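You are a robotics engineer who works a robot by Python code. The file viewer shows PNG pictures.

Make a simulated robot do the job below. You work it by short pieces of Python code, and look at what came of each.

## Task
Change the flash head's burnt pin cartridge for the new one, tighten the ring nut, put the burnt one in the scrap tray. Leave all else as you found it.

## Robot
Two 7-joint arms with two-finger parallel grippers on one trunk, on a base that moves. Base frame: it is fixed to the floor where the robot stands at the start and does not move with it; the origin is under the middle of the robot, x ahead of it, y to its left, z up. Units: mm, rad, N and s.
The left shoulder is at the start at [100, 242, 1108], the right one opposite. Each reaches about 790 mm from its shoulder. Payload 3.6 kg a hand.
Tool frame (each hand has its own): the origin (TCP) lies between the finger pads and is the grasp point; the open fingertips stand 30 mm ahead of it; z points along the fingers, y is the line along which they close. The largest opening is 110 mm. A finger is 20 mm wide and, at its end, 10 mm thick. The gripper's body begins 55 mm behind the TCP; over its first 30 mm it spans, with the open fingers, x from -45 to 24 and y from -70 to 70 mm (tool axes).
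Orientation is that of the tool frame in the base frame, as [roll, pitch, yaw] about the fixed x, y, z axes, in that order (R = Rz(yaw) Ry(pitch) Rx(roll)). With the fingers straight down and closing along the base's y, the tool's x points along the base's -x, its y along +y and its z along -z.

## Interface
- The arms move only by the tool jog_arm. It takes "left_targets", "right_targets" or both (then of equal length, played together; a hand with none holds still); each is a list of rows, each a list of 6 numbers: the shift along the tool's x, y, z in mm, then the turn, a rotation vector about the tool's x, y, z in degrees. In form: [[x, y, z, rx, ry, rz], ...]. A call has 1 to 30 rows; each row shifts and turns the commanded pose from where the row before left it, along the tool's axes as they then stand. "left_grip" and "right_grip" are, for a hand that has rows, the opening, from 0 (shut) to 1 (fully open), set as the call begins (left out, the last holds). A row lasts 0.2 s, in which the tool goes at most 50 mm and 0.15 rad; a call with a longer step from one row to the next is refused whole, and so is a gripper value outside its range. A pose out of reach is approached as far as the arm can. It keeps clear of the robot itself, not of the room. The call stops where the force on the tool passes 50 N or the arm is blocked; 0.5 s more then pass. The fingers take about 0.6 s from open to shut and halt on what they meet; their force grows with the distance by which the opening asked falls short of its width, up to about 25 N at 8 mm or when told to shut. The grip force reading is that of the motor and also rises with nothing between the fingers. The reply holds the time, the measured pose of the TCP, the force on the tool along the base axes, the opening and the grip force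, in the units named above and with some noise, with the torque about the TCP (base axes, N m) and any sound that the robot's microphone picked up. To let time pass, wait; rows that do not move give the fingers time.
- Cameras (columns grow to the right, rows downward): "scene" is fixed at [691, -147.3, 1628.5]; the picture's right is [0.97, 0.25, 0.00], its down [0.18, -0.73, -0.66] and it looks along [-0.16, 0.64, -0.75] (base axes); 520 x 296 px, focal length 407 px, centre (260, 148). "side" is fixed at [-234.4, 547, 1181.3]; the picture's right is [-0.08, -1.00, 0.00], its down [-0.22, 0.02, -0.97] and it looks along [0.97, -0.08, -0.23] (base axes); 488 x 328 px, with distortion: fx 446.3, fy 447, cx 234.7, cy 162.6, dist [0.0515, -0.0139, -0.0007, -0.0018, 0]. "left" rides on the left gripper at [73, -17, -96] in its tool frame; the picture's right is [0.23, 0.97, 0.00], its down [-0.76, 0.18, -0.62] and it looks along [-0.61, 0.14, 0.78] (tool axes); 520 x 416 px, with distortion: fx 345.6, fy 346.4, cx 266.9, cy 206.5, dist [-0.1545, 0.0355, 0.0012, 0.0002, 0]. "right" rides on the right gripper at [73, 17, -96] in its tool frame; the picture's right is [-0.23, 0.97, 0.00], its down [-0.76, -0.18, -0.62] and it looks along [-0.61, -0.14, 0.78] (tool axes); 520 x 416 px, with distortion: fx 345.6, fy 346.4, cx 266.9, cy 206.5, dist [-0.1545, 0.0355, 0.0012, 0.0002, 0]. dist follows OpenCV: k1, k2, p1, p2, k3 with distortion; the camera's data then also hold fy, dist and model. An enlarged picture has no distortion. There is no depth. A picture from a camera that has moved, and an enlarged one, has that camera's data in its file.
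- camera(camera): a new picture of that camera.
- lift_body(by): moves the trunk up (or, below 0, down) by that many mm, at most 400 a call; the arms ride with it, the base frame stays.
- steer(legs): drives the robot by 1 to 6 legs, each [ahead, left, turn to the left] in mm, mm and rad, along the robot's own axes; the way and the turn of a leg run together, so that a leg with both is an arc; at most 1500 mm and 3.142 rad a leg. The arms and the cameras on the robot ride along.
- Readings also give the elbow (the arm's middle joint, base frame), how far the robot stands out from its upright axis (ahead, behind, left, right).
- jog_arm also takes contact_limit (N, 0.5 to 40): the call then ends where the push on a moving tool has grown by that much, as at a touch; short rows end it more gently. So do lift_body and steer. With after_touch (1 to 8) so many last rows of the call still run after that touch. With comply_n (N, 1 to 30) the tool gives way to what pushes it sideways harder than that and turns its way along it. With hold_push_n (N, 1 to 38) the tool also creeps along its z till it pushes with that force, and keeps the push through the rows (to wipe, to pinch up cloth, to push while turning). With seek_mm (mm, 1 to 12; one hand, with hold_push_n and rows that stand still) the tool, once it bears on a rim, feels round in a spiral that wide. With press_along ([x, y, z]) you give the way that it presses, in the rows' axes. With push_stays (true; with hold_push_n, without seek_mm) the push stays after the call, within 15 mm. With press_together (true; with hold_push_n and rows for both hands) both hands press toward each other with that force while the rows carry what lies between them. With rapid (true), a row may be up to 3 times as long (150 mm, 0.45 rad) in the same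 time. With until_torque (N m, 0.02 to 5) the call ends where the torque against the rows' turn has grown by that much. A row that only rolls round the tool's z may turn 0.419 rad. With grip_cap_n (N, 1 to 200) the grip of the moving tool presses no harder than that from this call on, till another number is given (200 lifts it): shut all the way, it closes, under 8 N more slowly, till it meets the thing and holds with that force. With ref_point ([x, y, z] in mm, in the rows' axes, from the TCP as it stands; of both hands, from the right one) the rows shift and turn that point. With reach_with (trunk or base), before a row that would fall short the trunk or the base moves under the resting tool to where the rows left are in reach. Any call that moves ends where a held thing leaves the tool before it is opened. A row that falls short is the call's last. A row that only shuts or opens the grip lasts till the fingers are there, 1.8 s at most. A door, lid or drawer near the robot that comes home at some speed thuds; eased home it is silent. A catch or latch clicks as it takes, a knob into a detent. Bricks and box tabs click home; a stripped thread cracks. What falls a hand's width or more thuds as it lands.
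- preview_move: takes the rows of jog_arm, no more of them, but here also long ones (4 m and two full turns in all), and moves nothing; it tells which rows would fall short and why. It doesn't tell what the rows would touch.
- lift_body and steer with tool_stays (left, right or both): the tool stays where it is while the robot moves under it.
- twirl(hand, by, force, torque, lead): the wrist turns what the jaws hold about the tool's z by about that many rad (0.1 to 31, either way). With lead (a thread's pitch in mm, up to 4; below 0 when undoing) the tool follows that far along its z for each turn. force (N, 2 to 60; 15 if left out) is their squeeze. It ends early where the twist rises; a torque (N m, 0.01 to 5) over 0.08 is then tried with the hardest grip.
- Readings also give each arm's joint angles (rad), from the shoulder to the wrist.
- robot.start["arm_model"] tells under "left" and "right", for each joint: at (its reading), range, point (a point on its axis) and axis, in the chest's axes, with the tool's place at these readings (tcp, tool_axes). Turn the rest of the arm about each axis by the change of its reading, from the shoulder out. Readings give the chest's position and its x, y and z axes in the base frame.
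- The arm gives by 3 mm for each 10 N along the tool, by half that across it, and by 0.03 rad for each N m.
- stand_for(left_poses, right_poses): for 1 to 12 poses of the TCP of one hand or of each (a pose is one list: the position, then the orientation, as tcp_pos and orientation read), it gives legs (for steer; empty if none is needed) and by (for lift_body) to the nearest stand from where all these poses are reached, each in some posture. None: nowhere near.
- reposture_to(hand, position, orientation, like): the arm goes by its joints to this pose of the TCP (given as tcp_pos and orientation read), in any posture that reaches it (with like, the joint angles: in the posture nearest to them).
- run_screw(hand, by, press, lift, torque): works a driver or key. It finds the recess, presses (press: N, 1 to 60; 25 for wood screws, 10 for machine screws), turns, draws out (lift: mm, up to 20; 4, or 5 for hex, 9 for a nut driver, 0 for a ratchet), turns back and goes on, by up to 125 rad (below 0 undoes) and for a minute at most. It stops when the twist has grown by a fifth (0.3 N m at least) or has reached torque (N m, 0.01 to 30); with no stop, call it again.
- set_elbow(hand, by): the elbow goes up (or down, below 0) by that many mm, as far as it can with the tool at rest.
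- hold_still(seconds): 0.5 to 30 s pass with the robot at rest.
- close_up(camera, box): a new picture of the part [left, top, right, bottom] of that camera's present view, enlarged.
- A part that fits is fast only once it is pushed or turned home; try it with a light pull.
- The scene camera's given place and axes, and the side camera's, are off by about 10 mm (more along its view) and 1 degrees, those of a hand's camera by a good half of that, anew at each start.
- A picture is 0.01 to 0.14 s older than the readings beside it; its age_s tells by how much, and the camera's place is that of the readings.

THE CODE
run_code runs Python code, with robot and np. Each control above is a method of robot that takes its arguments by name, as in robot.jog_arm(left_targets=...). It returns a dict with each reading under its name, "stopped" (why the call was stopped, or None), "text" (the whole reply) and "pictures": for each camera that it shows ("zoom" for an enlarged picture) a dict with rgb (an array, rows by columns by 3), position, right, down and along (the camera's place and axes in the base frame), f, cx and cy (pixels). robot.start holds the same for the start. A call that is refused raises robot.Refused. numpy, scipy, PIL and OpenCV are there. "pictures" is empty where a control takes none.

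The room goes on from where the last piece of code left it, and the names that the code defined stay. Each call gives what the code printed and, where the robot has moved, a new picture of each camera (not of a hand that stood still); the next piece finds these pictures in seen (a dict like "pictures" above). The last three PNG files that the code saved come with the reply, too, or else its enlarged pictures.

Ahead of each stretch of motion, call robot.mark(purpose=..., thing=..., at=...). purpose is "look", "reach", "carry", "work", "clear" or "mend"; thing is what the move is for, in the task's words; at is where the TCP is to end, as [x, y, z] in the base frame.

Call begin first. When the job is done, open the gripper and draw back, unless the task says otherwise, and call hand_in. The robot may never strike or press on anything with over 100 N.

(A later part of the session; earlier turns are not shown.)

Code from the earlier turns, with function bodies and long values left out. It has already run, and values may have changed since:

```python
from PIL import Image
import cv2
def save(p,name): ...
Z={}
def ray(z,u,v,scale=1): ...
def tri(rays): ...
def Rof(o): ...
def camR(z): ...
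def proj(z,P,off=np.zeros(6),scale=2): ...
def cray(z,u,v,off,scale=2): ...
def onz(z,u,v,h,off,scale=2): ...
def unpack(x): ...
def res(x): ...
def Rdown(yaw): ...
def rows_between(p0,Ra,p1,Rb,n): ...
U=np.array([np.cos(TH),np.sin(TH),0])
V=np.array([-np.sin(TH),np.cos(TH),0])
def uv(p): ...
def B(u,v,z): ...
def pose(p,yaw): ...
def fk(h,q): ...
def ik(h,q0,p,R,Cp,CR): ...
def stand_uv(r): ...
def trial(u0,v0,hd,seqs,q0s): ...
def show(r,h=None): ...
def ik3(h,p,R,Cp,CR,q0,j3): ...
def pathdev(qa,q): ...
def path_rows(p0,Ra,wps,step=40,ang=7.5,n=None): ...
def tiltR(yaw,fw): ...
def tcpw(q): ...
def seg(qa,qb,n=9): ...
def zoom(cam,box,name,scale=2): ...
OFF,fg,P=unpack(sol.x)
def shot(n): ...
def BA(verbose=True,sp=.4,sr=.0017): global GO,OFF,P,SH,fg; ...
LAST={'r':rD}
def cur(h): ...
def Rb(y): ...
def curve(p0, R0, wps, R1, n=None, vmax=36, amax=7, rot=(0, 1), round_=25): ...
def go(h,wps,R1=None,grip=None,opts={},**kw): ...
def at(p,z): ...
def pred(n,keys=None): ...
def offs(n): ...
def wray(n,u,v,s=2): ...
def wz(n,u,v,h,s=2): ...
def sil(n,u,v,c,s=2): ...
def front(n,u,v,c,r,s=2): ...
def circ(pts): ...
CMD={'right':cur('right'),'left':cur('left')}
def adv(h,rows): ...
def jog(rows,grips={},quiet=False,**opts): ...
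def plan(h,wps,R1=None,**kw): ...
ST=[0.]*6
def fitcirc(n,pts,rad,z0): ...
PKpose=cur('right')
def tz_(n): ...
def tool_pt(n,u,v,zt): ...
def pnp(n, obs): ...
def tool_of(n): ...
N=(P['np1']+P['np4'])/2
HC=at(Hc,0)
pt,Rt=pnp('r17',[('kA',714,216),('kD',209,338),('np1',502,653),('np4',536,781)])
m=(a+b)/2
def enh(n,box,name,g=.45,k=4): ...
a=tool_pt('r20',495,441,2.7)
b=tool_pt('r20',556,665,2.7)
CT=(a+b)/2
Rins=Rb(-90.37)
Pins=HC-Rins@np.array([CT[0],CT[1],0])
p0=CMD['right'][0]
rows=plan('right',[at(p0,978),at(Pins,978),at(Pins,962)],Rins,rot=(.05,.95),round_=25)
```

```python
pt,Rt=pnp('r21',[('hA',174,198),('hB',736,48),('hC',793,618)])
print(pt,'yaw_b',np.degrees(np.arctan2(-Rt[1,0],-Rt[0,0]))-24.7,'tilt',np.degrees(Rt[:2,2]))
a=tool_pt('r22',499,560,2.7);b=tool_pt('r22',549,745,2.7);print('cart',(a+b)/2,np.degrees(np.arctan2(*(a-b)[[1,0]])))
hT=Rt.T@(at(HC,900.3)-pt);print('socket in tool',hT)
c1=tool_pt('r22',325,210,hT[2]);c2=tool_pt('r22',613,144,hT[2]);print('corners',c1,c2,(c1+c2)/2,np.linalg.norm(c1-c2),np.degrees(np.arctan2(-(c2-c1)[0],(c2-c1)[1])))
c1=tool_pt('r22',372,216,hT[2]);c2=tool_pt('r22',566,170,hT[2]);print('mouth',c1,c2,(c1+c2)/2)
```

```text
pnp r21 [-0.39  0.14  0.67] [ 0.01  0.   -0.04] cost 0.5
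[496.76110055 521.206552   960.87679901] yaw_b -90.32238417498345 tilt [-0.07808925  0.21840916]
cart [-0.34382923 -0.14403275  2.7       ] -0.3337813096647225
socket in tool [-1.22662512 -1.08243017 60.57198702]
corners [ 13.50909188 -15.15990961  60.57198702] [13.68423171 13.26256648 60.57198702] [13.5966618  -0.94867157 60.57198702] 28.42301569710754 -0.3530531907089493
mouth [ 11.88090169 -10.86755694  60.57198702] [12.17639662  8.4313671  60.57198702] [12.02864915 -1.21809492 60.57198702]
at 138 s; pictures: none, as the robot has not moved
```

```python
robot.mark(purpose='work',thing='new pin cartridge',at=at(HC,937).tolist())
rows=[[-.7,-.85,3,0,0,0],[0,0,3,0,0,0]]+[[0,0,2,0,0,0]]*8+[[0,0,1.2,0,0,0]]*5
r=jog({'right':rows},contact_limit=8)
zoom('right',[160,0,385,215],'r23');pred('r23',['hA','hB','hC','hD'])
zoom('right',[210,75,345,235],'r24')
```

```text
stopped: None t 141.4
right [496.6 519.5 936.2] uv -4.0 2.4 yaw_b -90.28 tilt [-0.15  0.12] F [-0.6, -0.9, 6.9] T [-0.12, -0.02, 0.03] w 25.8 g 25.2 q [ 2.11 -0.08 -1.82  1.68 -1.71  1.52 -0.52] el [ -56. -275. 1197.]
right joints allow a turn about the tool's z of: [4.014, -2.443] | trunk travel left (down, up): [-225.0, 538.0] | robot x, y, heading: [135.4, 333.1, 0.253] | stands out: [683.0, 319.0, 465.0, 299.0] | chest position: [213.3, 352.8, 1113.4]
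   err [0.9 0.4 2.2]
r23 hA [153. 243.]
r23 hB [787.  75.]
r23 hC [837. 693.]
r23 hD [362. 784.]
at 141 s; pictures: scene, right, side, r23.png, r24.png
```

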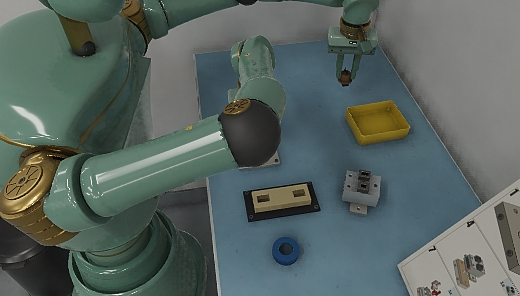

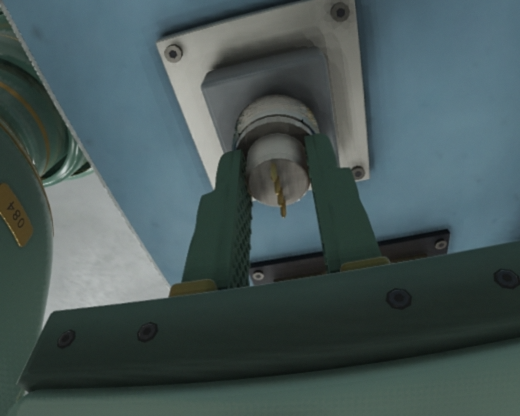

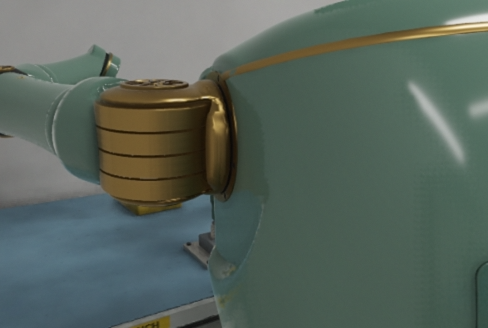

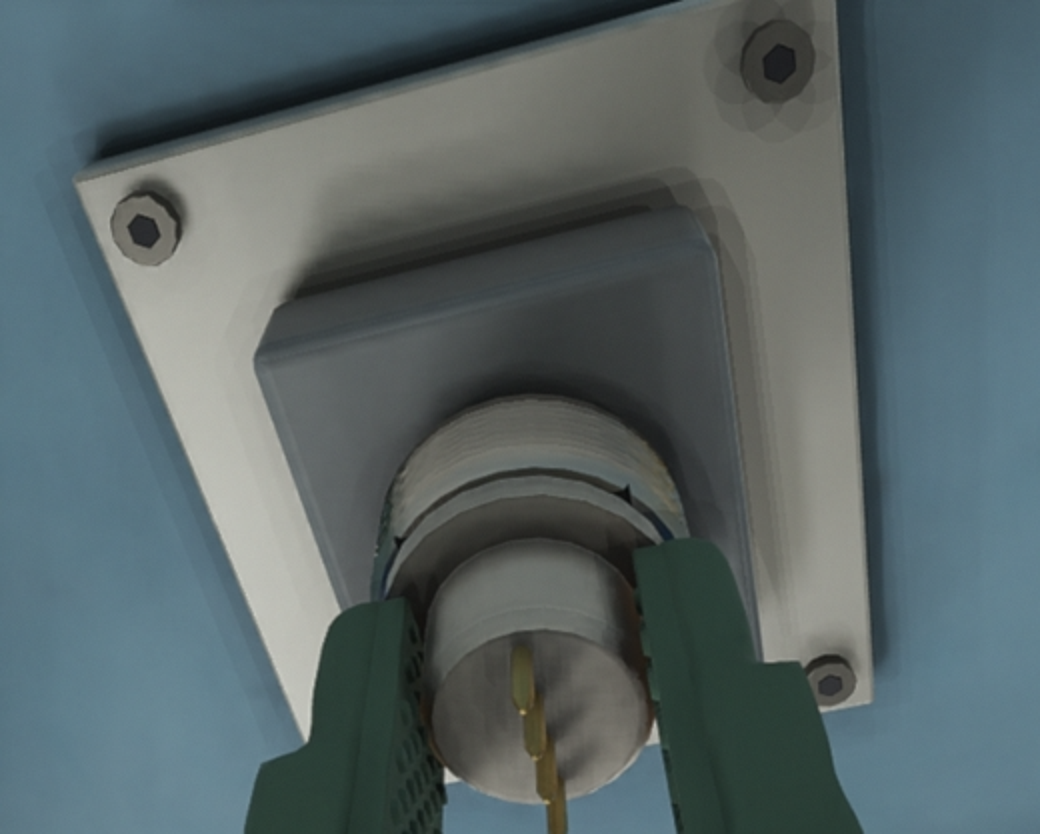

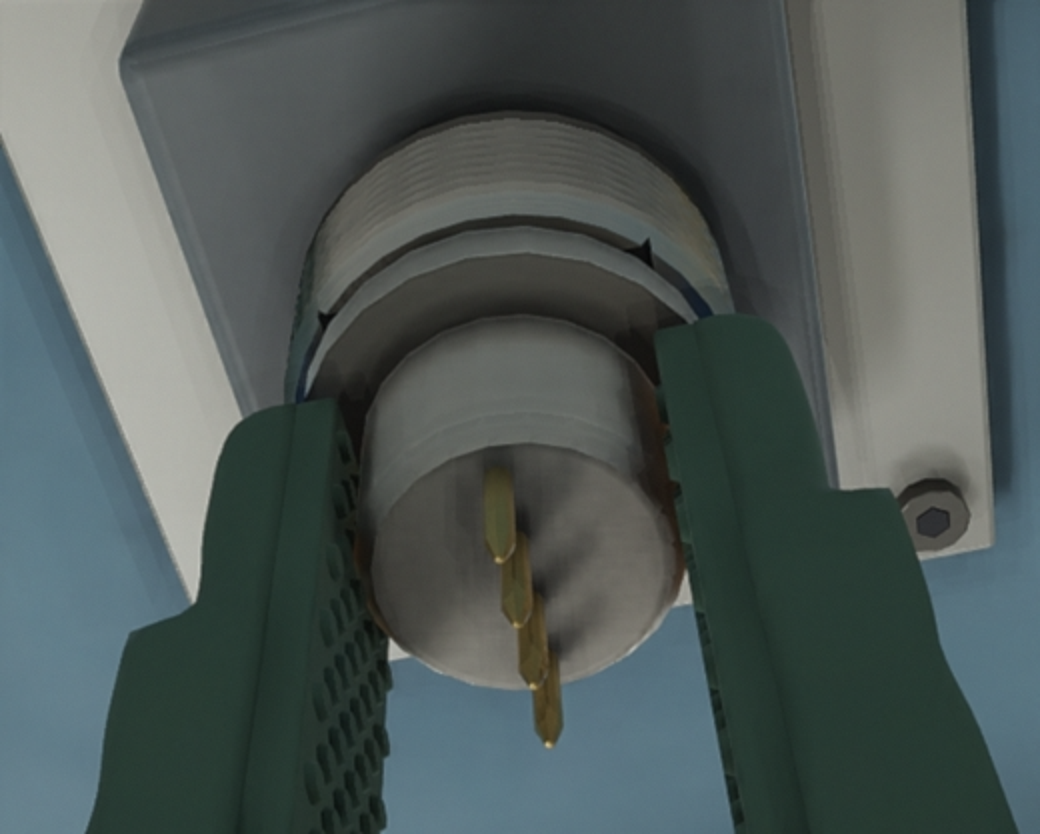

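```python
pt,Rt=pnp('r23',[('hA',143,231),('hB',779,63),('hC',830,684)]);print(pt,'pin tips z',pt[2]-2.7,'old',P['pin1'][2])
robot.mark(purpose='clear',thing='new pin cartridge',at=at(HC,978).tolist())
r=jog({'right':[[0,0,-1,0,0,0],[0,0,-1,0,0,0]]},{'right':70/110},quiet=True)
robot.mark(purpose='reach',thing='ring nut',at=PKpose[0].tolist())
p0=CMD['right'][0]
rows=plan('right',[at(p0,982),at(PKpose[0],970),at(PKpose[0],925)],Rb(0),rot=(.12,.9),round_=25)
print(len(rows),robot.preview_move(right_targets=rows)['text'])
r=jog({'right':rows+[ST]})
zoom('right',[195,55,360,200],'r25')
zoom('scene',[215,120,302,170],'c8')
```

```text
pnp r23 [ 1.35 -1.    0.52] [-0.02 -0.04 -0.  ] cost 1.8
[495.9253991  519.57850938 935.85442286] pin tips z 933.1544228605142 old 933.5479317521957
22 every row is in reach
stopped: None t 146.9
right [627.4 267.1 924.1] uv 9.3 -281.6 yaw_b -0.49 tilt [0.17 0.04] F [-0.7, -0.4, 0.8] T [-0.02, -0.01, 0.02] w 69.4 g 0.0 q [ 2.24  0.73 -2.1   2.05 -1.79  1.46 -2.54] el [-161. -498. 1203.]
right joints allow a turn about the tool's z of: [6.109, -0.349] | trunk travel left (down, up): [-225.0, 538.0] | robot x, y, heading: [135.4, 333.1, 0.253] | stands out: [684.0, 319.0, 465.0, 504.0] | chest position: [213.8, 352.9, 1113.3]
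   err [-1.4  0.1 -0.9]
at 147 s; pictures: scene, right, side, r25.png, c8.png
```

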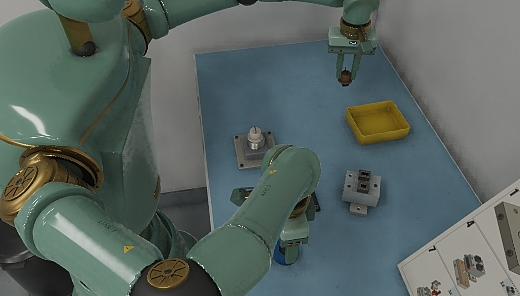

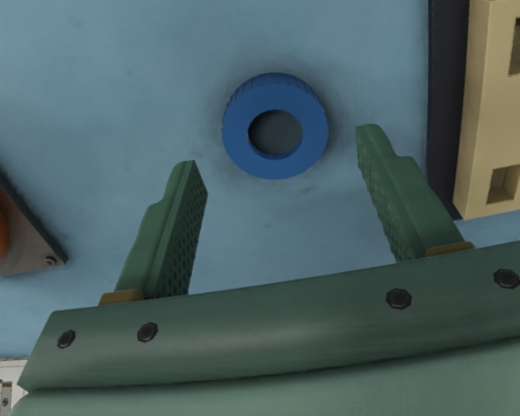

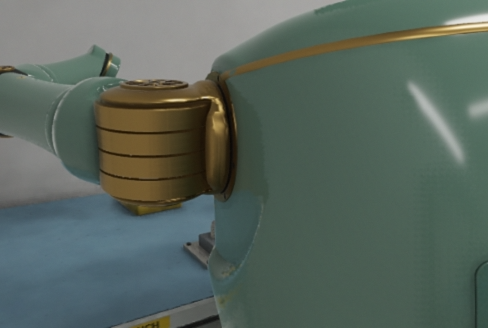

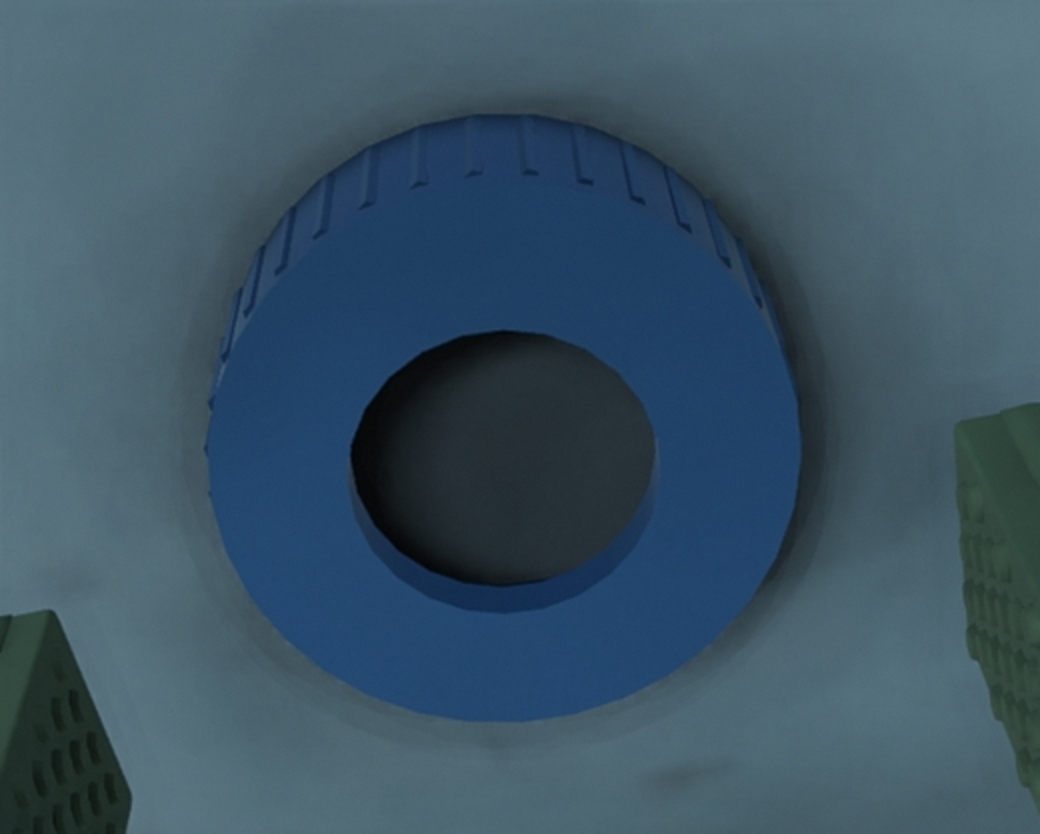

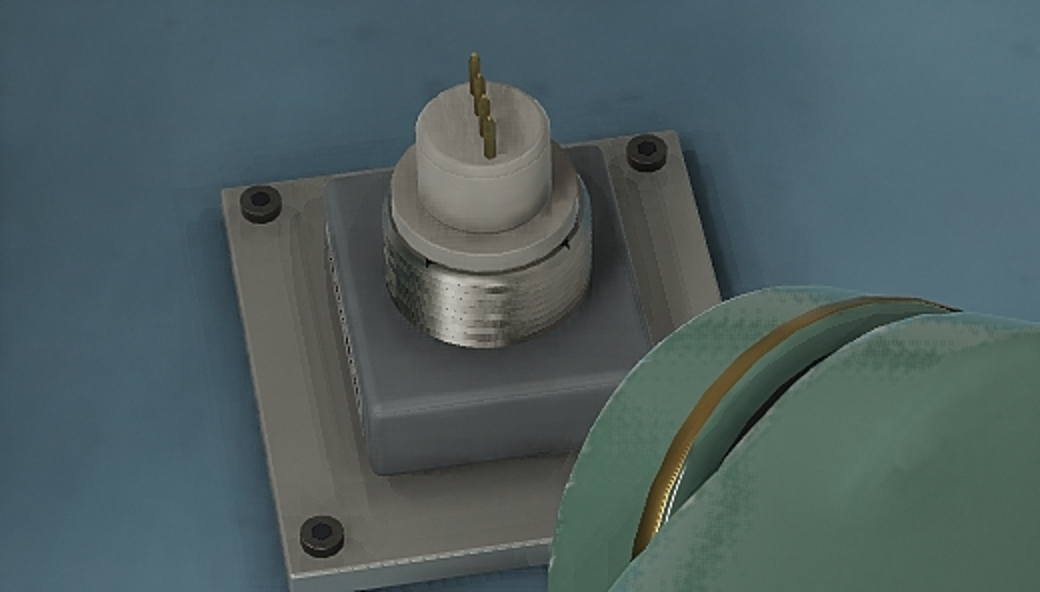

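```python
def tcirc(n,pts,zt):
    q=np.array([tool_pt(n,u,v,zt) for u,v in pts]);return circ(q)
o25=[(505,186),(505,722),(207,455),(801,450),(295,655),(712,655)];h25=[(505,330),(503,612),(349,468),(659,466)]
o14=[(520,206),(520,787),(172,490),(870,500),(300,722),(745,722)];h14=[(520,369),(520,673),(339,520),(706,520)]
for z in(13,14,15): print(z,tcirc('r14',o14,z),tcirc('r14',h14,z))
for z in(55,56,57): print(z,tcirc('r25',o25,z),tcirc('r25',h25,z))
c=(tcirc('r25',o25,55.8)[0]+tcirc('r25',h25,55.8)[0])/2;print(c)
p,R=CMD['right']
if np.abs(c).max()<4:
    r=jog({'right':plan('right',[p+R@np.array([c[0],c[1],41.0])],vmax=18)+[ST]})
    zoom('right',[195,85,360,240],'r26')
```

```text
13 (array([0.5 , 0.26]), np.float64(26.79), np.float64(0.24)) (array([0.64, 0.2 ]), np.float64(14.13), np.float64(0.03))
14 (array([-0.19,  0.15]), np.float64(27.02), np.float64(0.24)) (array([-0.05,  0.09]), np.float64(14.25), np.float64(0.03))
15 (array([-0.88,  0.04]), np.float64(27.25), np.float64(0.24)) (array([-0.73, -0.02]), np.float64(14.38), np.float64(0.03))
55 (array([-0.43, -0.19]), np.float64(26.92), np.float64(0.38)) (array([ 0.05, -0.2 ]), np.float64(14.05), np.float64(0.0))
56 (array([-0.94, -0.27]), np.float64(27.09), np.float64(0.39)) (array([-0.46, -0.28]), np.float64(14.13), np.float64(0.0))
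57 (array([-1.45, -0.36]), np.float64(27.26), np.float64(0.39)) (array([-0.96, -0.37]), np.float64(14.22), np.float64(0.0))
[-0.595 -0.265]
stopped: None t 147.9
right [630.4 268.8 882. ] uv 12.8 -281.3 yaw_b -0.49 tilt [0.12 0.02] F [-0.5, -0.1, -0.2] T [0.03, 0.0, -0.02] w 69.4 g 0.1 q [ 2.17  0.71 -2.15  2.04 -1.84  1.37 -2.48] el [-148. -496. 1185.]
right joints allow a turn about the tool's z of: [6.109, -0.524] | trunk travel left (down, up): [-225.0, 538.0] | robot x, y, heading: [135.4, 333.1, 0.253] | stands out: [684.0, 319.0, 466.0, 500.0] | chest position: [215.4, 353.2, 1112.3]
   err [ 0.9  1.8 -2. ]
at 148 s; pictures: scene, right, side, r26.png
```

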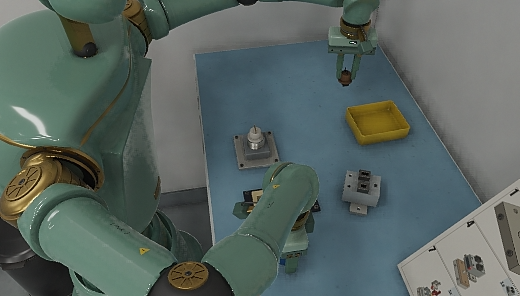

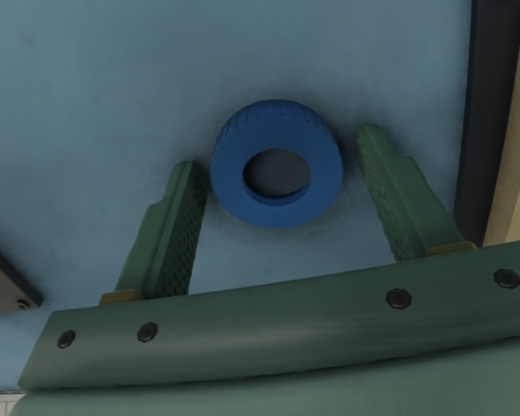

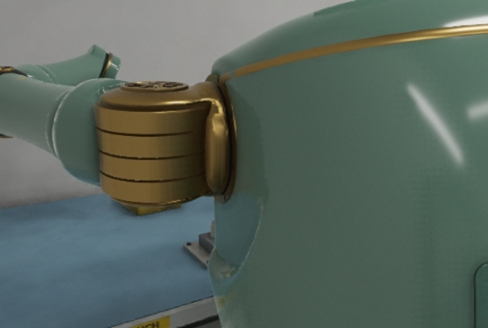

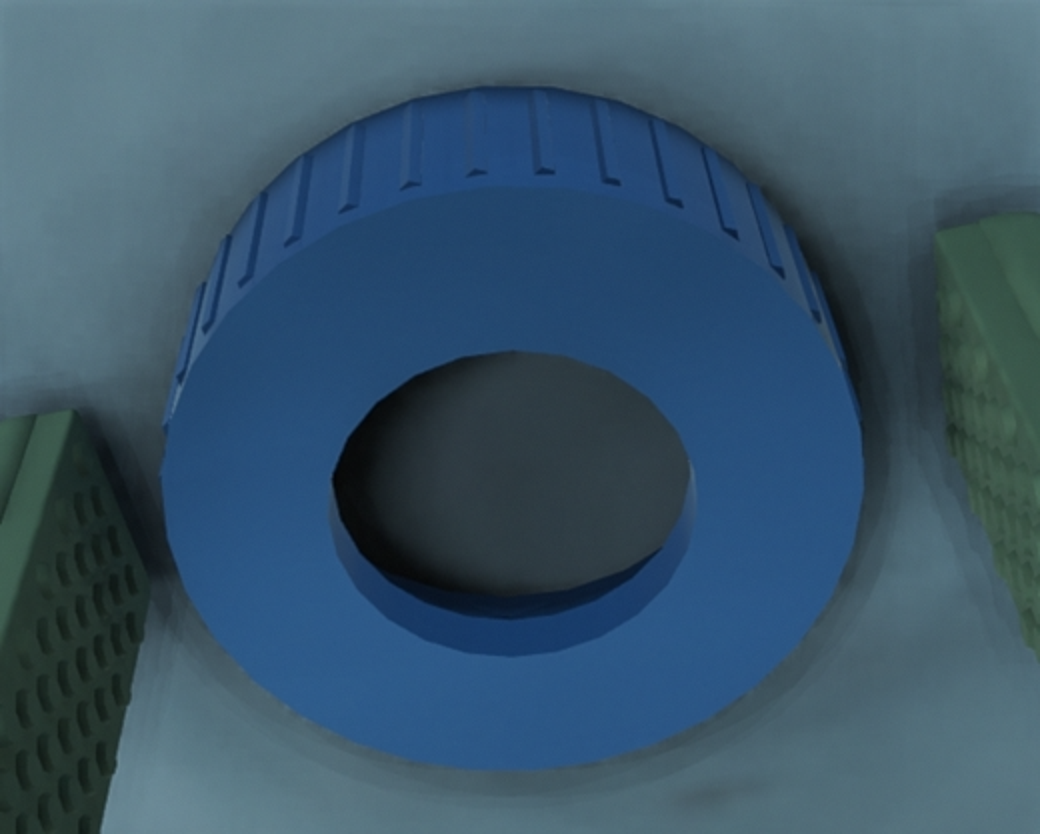

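```python
c=tcirc('r26',[(512,350),(511,657),(330,502),(696,502)],13.9);print(c)
r=jog({'right':[[float(c[0][0]),float(c[0][1]),0,0,0,0]]+[ST]*3},{'right':0})
if 50<r['right_width']<56:
    robot.mark(purpose='carry',thing='ring nut',at=at(HC,931).tolist())
    p0=CMD['right'][0]
    rows=plan('right',[at(p0,945),at(HC+(at(p0,0)-HC)*.2,988),at(HC,988),at(HC,974)],Rb(20),rot=(.2,.9),round_=30,vmax=32)
    print(len(rows),robot.preview_move(right_targets=rows)['text'])
    r=jog({'right':rows+[ST]})
    zoom('right',[165,0,410,240],'r27');pred('r27',['hA','hB','hC','hD'])
    zoom('right',[195,85,360,240],'r28')
```

```text
(array([ 1.78, -0.28]), np.float64(14.14), np.float64(0.07))
stopped: None t 149.3
right [628.6 266.3 884. ] uv 10.1 -282.8 yaw_b -0.09 tilt [ 0.01 -0.03] F [-0.3, 0.3, -0.3] T [0.01, 0.03, 0.03] w 53.3 g 25.2 q [ 2.17  0.71 -2.15  2.04 -1.84  1.37 -2.48] el [-148. -496. 1184.]
right joints allow a turn about the tool's z of: [6.109, -0.524] | trunk travel left (down, up): [-225.0, 538.0] | robot x, y, heading: [135.4, 333.1, 0.253] | stands out: [684.0, 319.0, 466.0, 501.0] | chest position: [215.3, 353.2, 1112.3]
   err [0.6 0.3 0. ]
15 every row is in reach
stopped: None t 152.7
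right [495.9 520.  973.1] uv -4.5 3.1 yaw_b 19.91 tilt [0.15 0.02] F [-0.2, 0.2, -0.5] T [-0.01, -0.02, -0.01] w 53.3 g 24.9 q [ 2.24 -0.07 -1.81  1.67 -1.59  1.53 -2.49] el [ -66. -272. 1233.]
right joints allow a turn about the tool's z of: [5.411, -0.524] | trunk travel left (down, up): [-225.0, 538.0] | robot x, y, heading: [135.4, 333.1, 0.253] | stands out: [684.0, 319.0, 466.0, 299.0] | chest position: [215.1, 354.0, 1111.6]
   err [-0.3  0.1 -0.9]
r27 hA [767. 157.]
r27 hB [653. 571.]
r27 hC [225. 526.]
r27 hD [224.  83.]
at 153 s; pictures: scene, right, side, r27.png, r28.png
```

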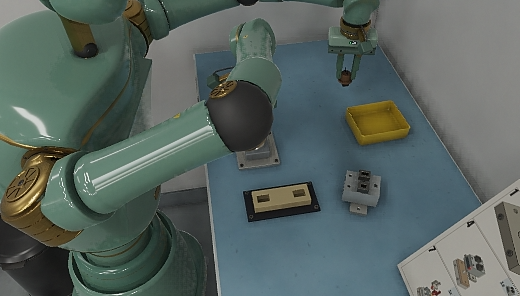

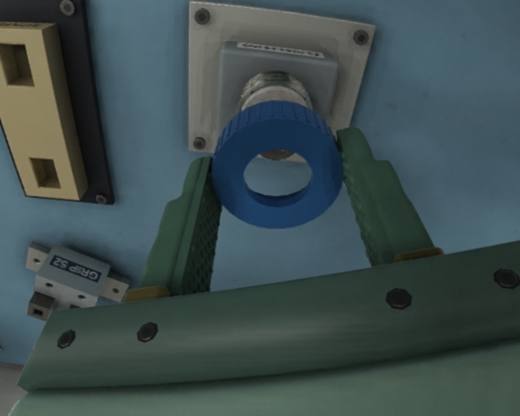

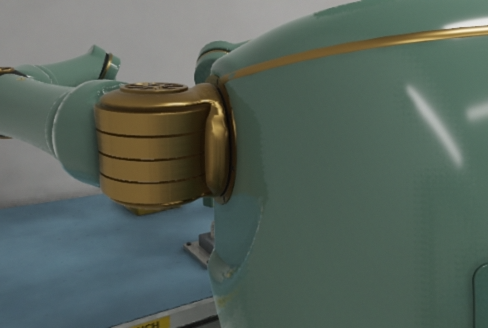

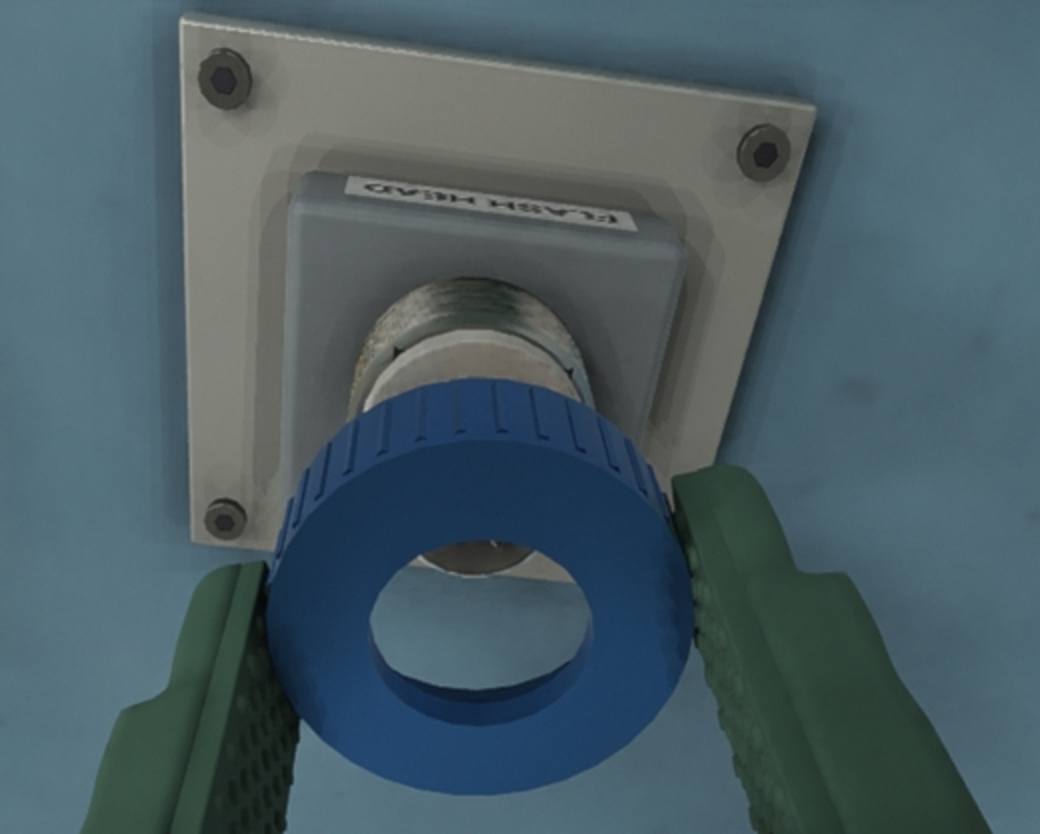

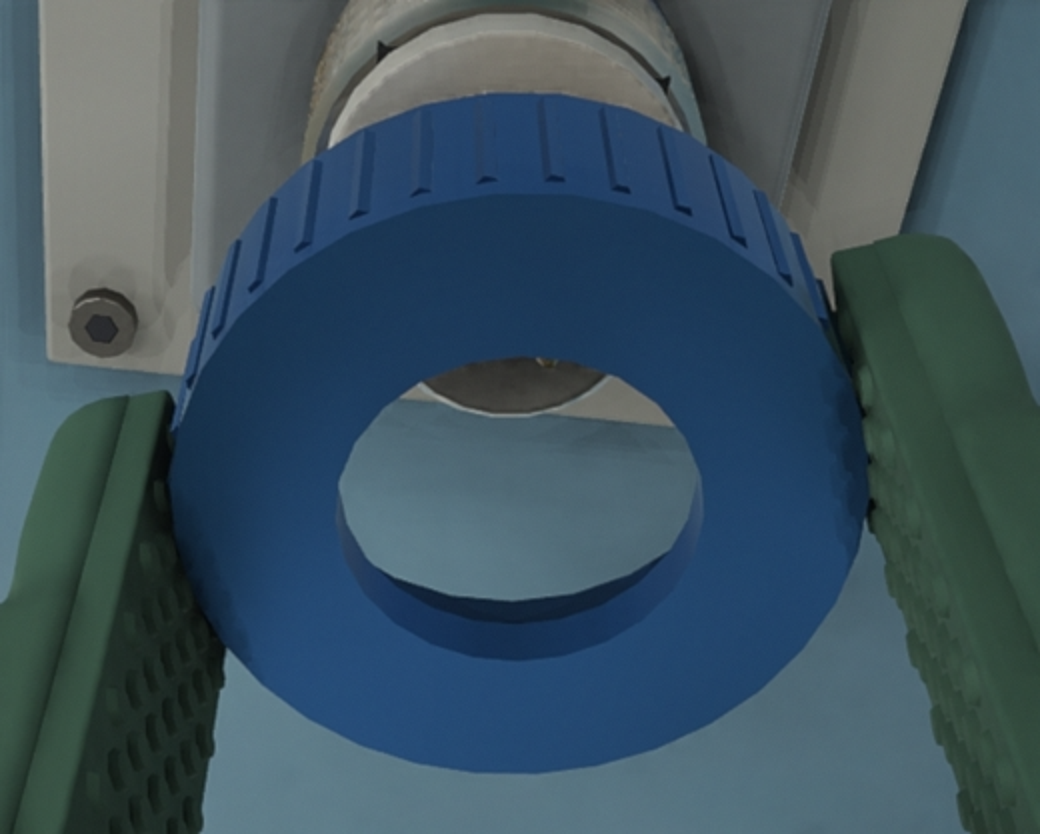

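```python
pt,Rt=pnp('r27',[('hA',766,154),('hD',223,80),('hC',224,523)])
hT=Rt.T@(at(HC,915)-pt);nc=tcirc('r28',[(520,357),(520,660),(336,508),(704,508)],14.3);print(pt,hT,nc,np.degrees(Rt[:2,2]))
d=hT[:2]-nc[0];print(d)
NZ=14.3;dz=pt[2]-(915.8+NZ);print('to thread',dz)
rows=[[float(d[0]),float(d[1]),5,0,0,0]]+[[0,0,5,0,0,0]]*4+[[0,0,3,0,0,0]]*4+[[0,0,1.5,0,0,0]]*6
if np.abs(d).max()<3:
    r=jog({'right':rows},contact_limit=4)
    zoom('right',[165,0,410,240],'r29');pred('r29',['hA','hB','hC','hD'])
    zoom('right',[195,85,360,240],'r30')
```

```text
pnp r27 [0.26 0.43 0.24] [ 0.   -0.02 -0.02] cost 0.2
[496.56220769 520.00959276 972.33642636] [ 0.4229586   0.26917805 57.33554717] (array([0.95, 0.11]), np.float64(14.17), np.float64(0.05)) [ 0.12669028 -0.03046624]
[-0.5270414   0.15917805]
to thread 42.236426358298104
stopped: stopped in row 15 (right hand): the force on the tool changed by as much as was asked; the commanded pose now lies on the row's line, as far along as the tool got t 156.1
right [498.2 521.1 930.9] uv -1.9 3.1 yaw_b 19.91 tilt [0.15 0.02] F [0.6, -1.0, -0.3] T [-0.05, 0.0, 0.03] w 53.2 g 25.5 q [ 2.16 -0.09 -1.86  1.68 -1.64  1.45 -2.43] el [ -55. -268. 1212.]
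right joints allow a turn about the tool's z of: [5.934, -0.524] | trunk travel left (down, up): [-224.0, 539.0] | robot x, y, heading: [135.4, 333.1, 0.253] | stands out: [684.0, 319.0, 466.0, 300.0] | chest position: [215.2, 354.0, 1111.6] | stopped in row 15 (right hand): the force on the tool changed by as much as was asked; the commanded pose now lies on the row's line, as far along as the tool got
   err [0. 0. 0.]
r29 hA [829. 226.]
r29 hB [683. 684.]
r29 hC [191. 637.]
r29 hD [179. 140.]
at 156 s; pictures: scene, right, side, r29.png, r30.png
```

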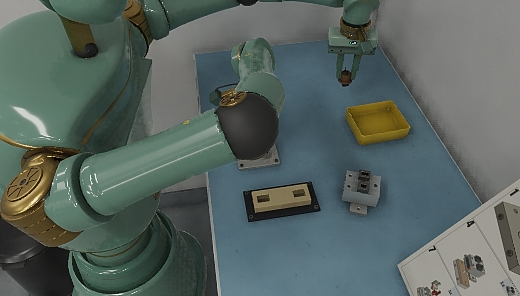

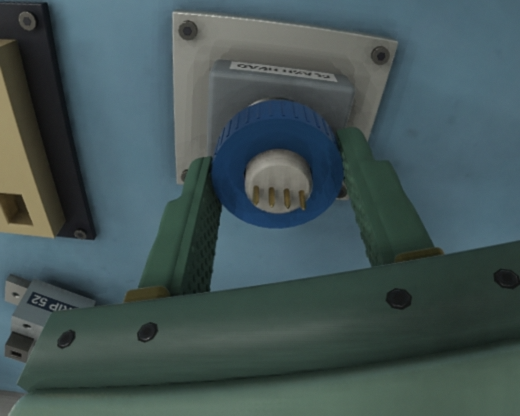

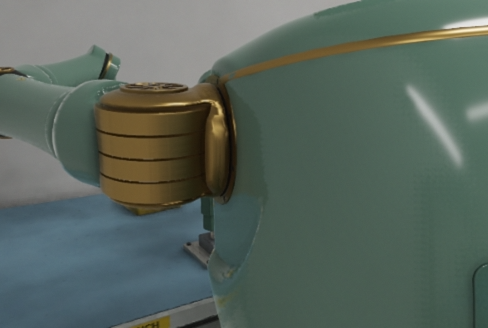

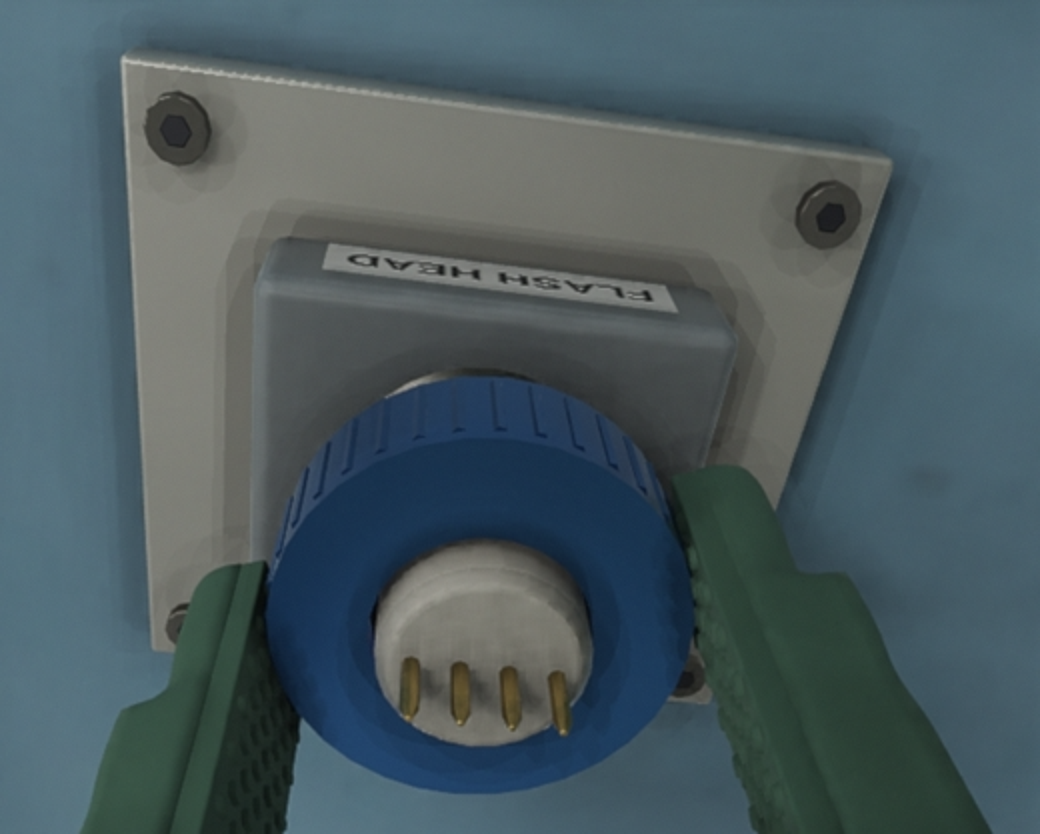

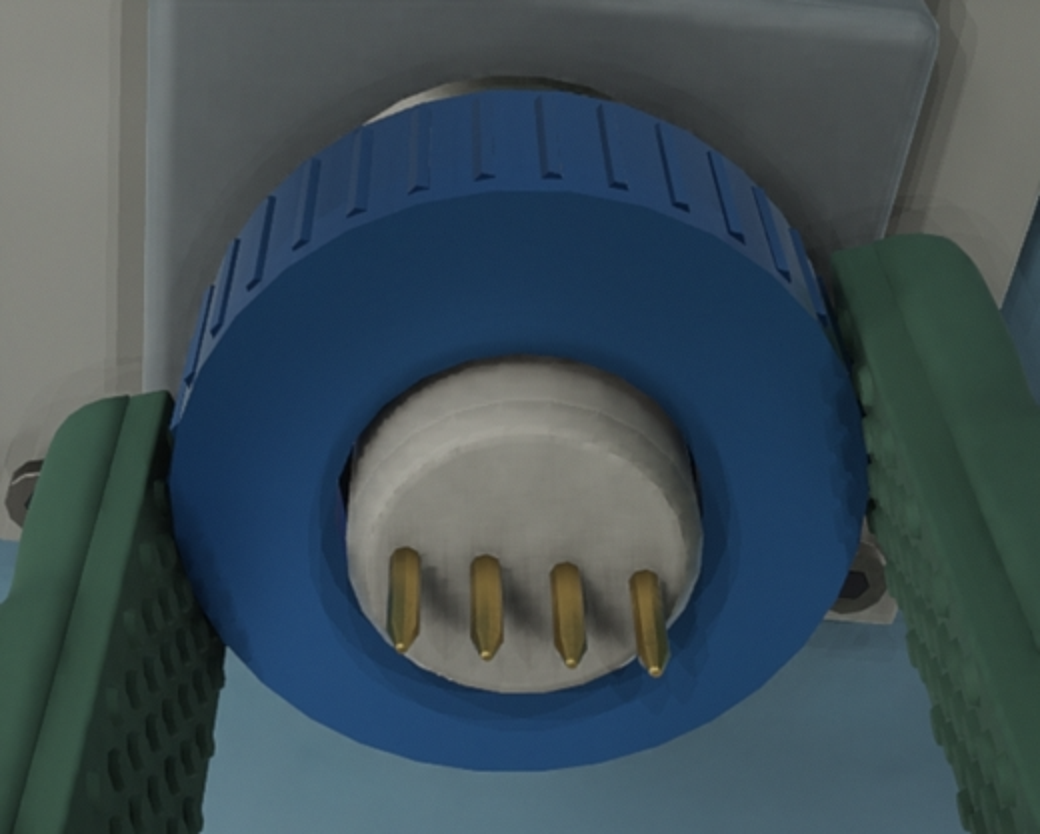

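```python
pt,Rt=pnp('r29',[('hA',831,217),('hD',175,131),('hB',686,680)]);hT=Rt.T@(at(HC,916)-pt);print(pt,hT)
robot.mark(purpose='work',thing='ring nut',at=at(HC,924.5).tolist())
rows=[[0,0,0,0,0,a] for a in[3,6,10]+[13]*16+[8,5]]
r=jog({'right':rows},hold_push_n=5,until_torque=0.4,ref_point=[float(hT[0]),float(hT[1]),0])
zoom('right',[165,0,410,240],'r31');pred('r31',['hA','hB','hC','hD'])
zoom('right',[195,85,360,240],'r32')
```

```text
pnp r29 [ 1.09  0.75 -0.49] [-0.   -0.02  0.08] cost 2.1
[496.81011444 520.40255016 930.40461529] [ 0.80133748  0.08952058 14.40473326]
stopped: None t 160.7
right [495.9 519.5 929.4] uv -4.7 2.6 yaw_b 139.94 tilt [ 0.23 -0.03] F [2.4, -3.2, 3.4] T [-0.02, -0.01, 0.06] w 53.2 g 25.0 q [ 2.04 -0.07 -1.75  1.68 -1.84  1.62  1.74] el [ -48. -279. 1176.]
right joints allow a turn about the tool's z of: [1.745, -4.712] | trunk travel left (down, up): [-224.0, 539.0] | robot x, y, heading: [135.4, 333.1, 0.253] | stands out: [684.0, 319.0, 466.0, 299.0] | chest position: [215.1, 353.5, 1111.6]
   err [0. 0. 0.]
r31 hA [493. 750.]
r31 hB [108. 526.]
r31 hC [435.   5.]
r31 hD [862. 383.]
at 161 s; pictures: scene, right, side, r31.png, r32.png
```

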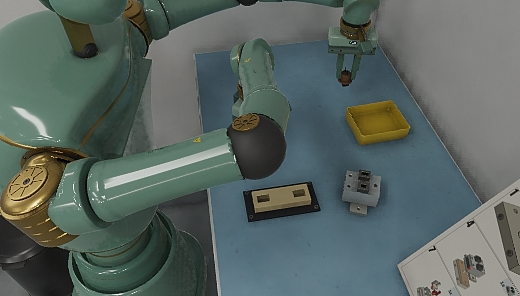

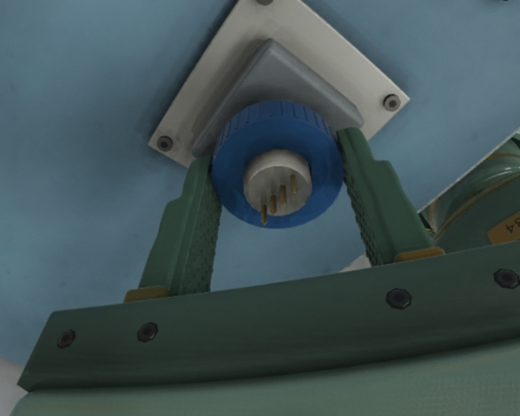

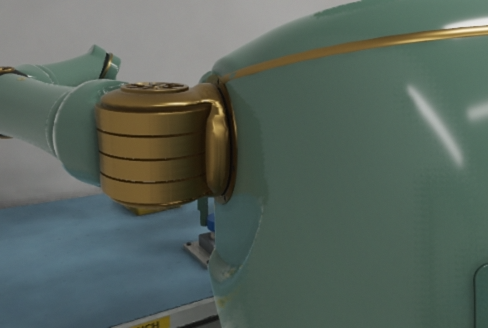

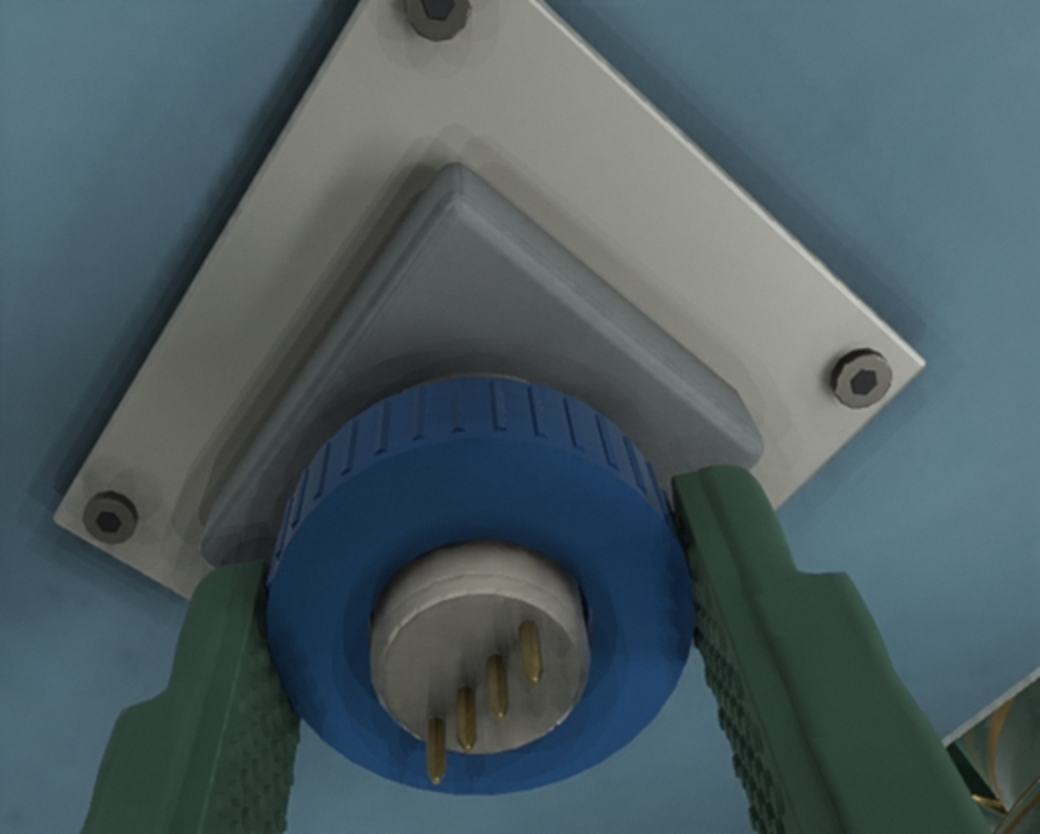

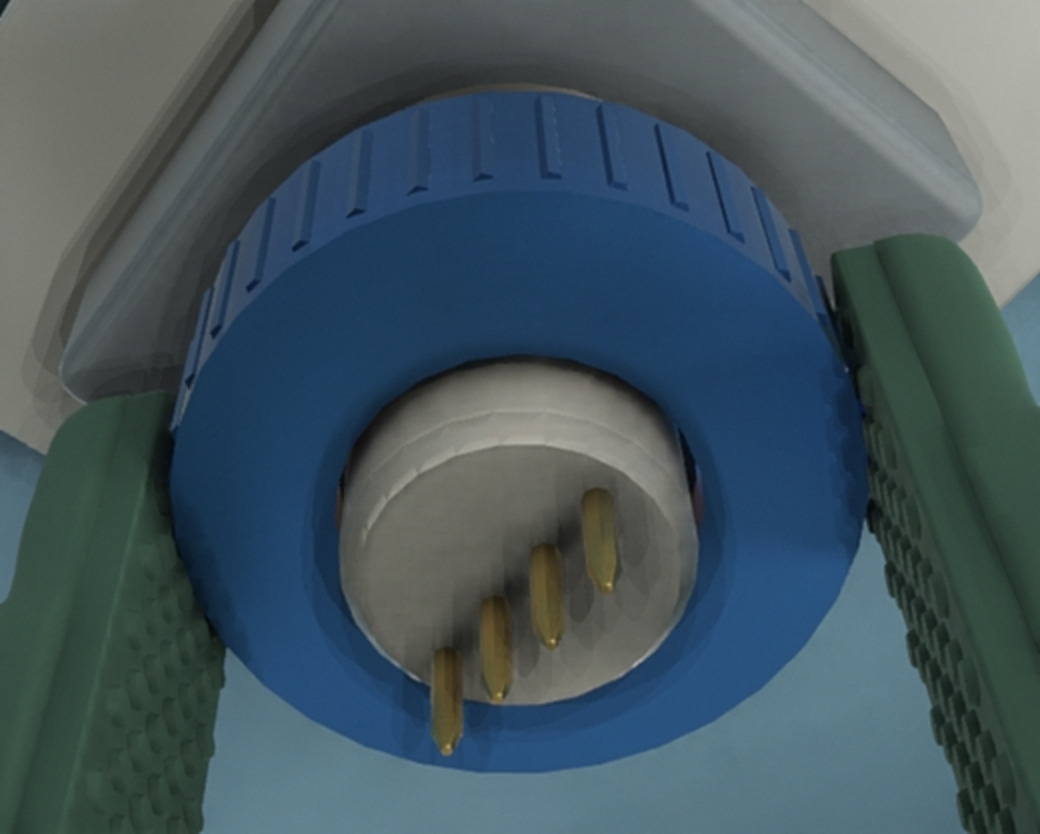

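```python
pt,Rt=pnp('r31',[('hB',109,521),('hD',864,382),('hC',436,6)]);print(pt)
r=robot.twirl(hand='right',by=21,force=20,torque=0.9,lead=2);LAST['r']=r;CMD['right']=cur('right');show(r,'right')
zoom('right',[150,0,410,250],'r33');pred('r33',['hA','hB','hC','hD'])
zoom('right',[195,85,360,240],'r34')
```

```text
pnp r31 [0.04 0.11 0.55] [ 0.06 -0.01 -0.04] cost 3.5
[495.62695111 520.08141593 929.67186189]
stopped: None t 225.7
right [498.1 519.7 926. ] uv -2.6 1.9 yaw_b 65.98 tilt [-0.43 -0.52] F [0.1, -0.4, -0.4] T [0.03, 0.03, 0.02] w 68.1 g 0.0 q [ 2.   -0.06 -1.72  1.67 -1.88  1.67  3.  ] el [ -45. -282. 1162.]
trunk travel left (down, up): [-224.0, 539.0] | robot x, y, heading: [135.4, 333.1, 0.253] | stands out: [684.0, 319.0, 466.0, 298.0] | chest position: [215.0, 354.0, 1111.6] | fingers rolled: 20.246 | strokes: 7
r33 hA [845. 511.]
r33 hB [470. 731.]
r33 hC [122. 383.]
r33 hD [545.  17.]
at 226 s; pictures: scene, right, side, r33.png, r34.png
```

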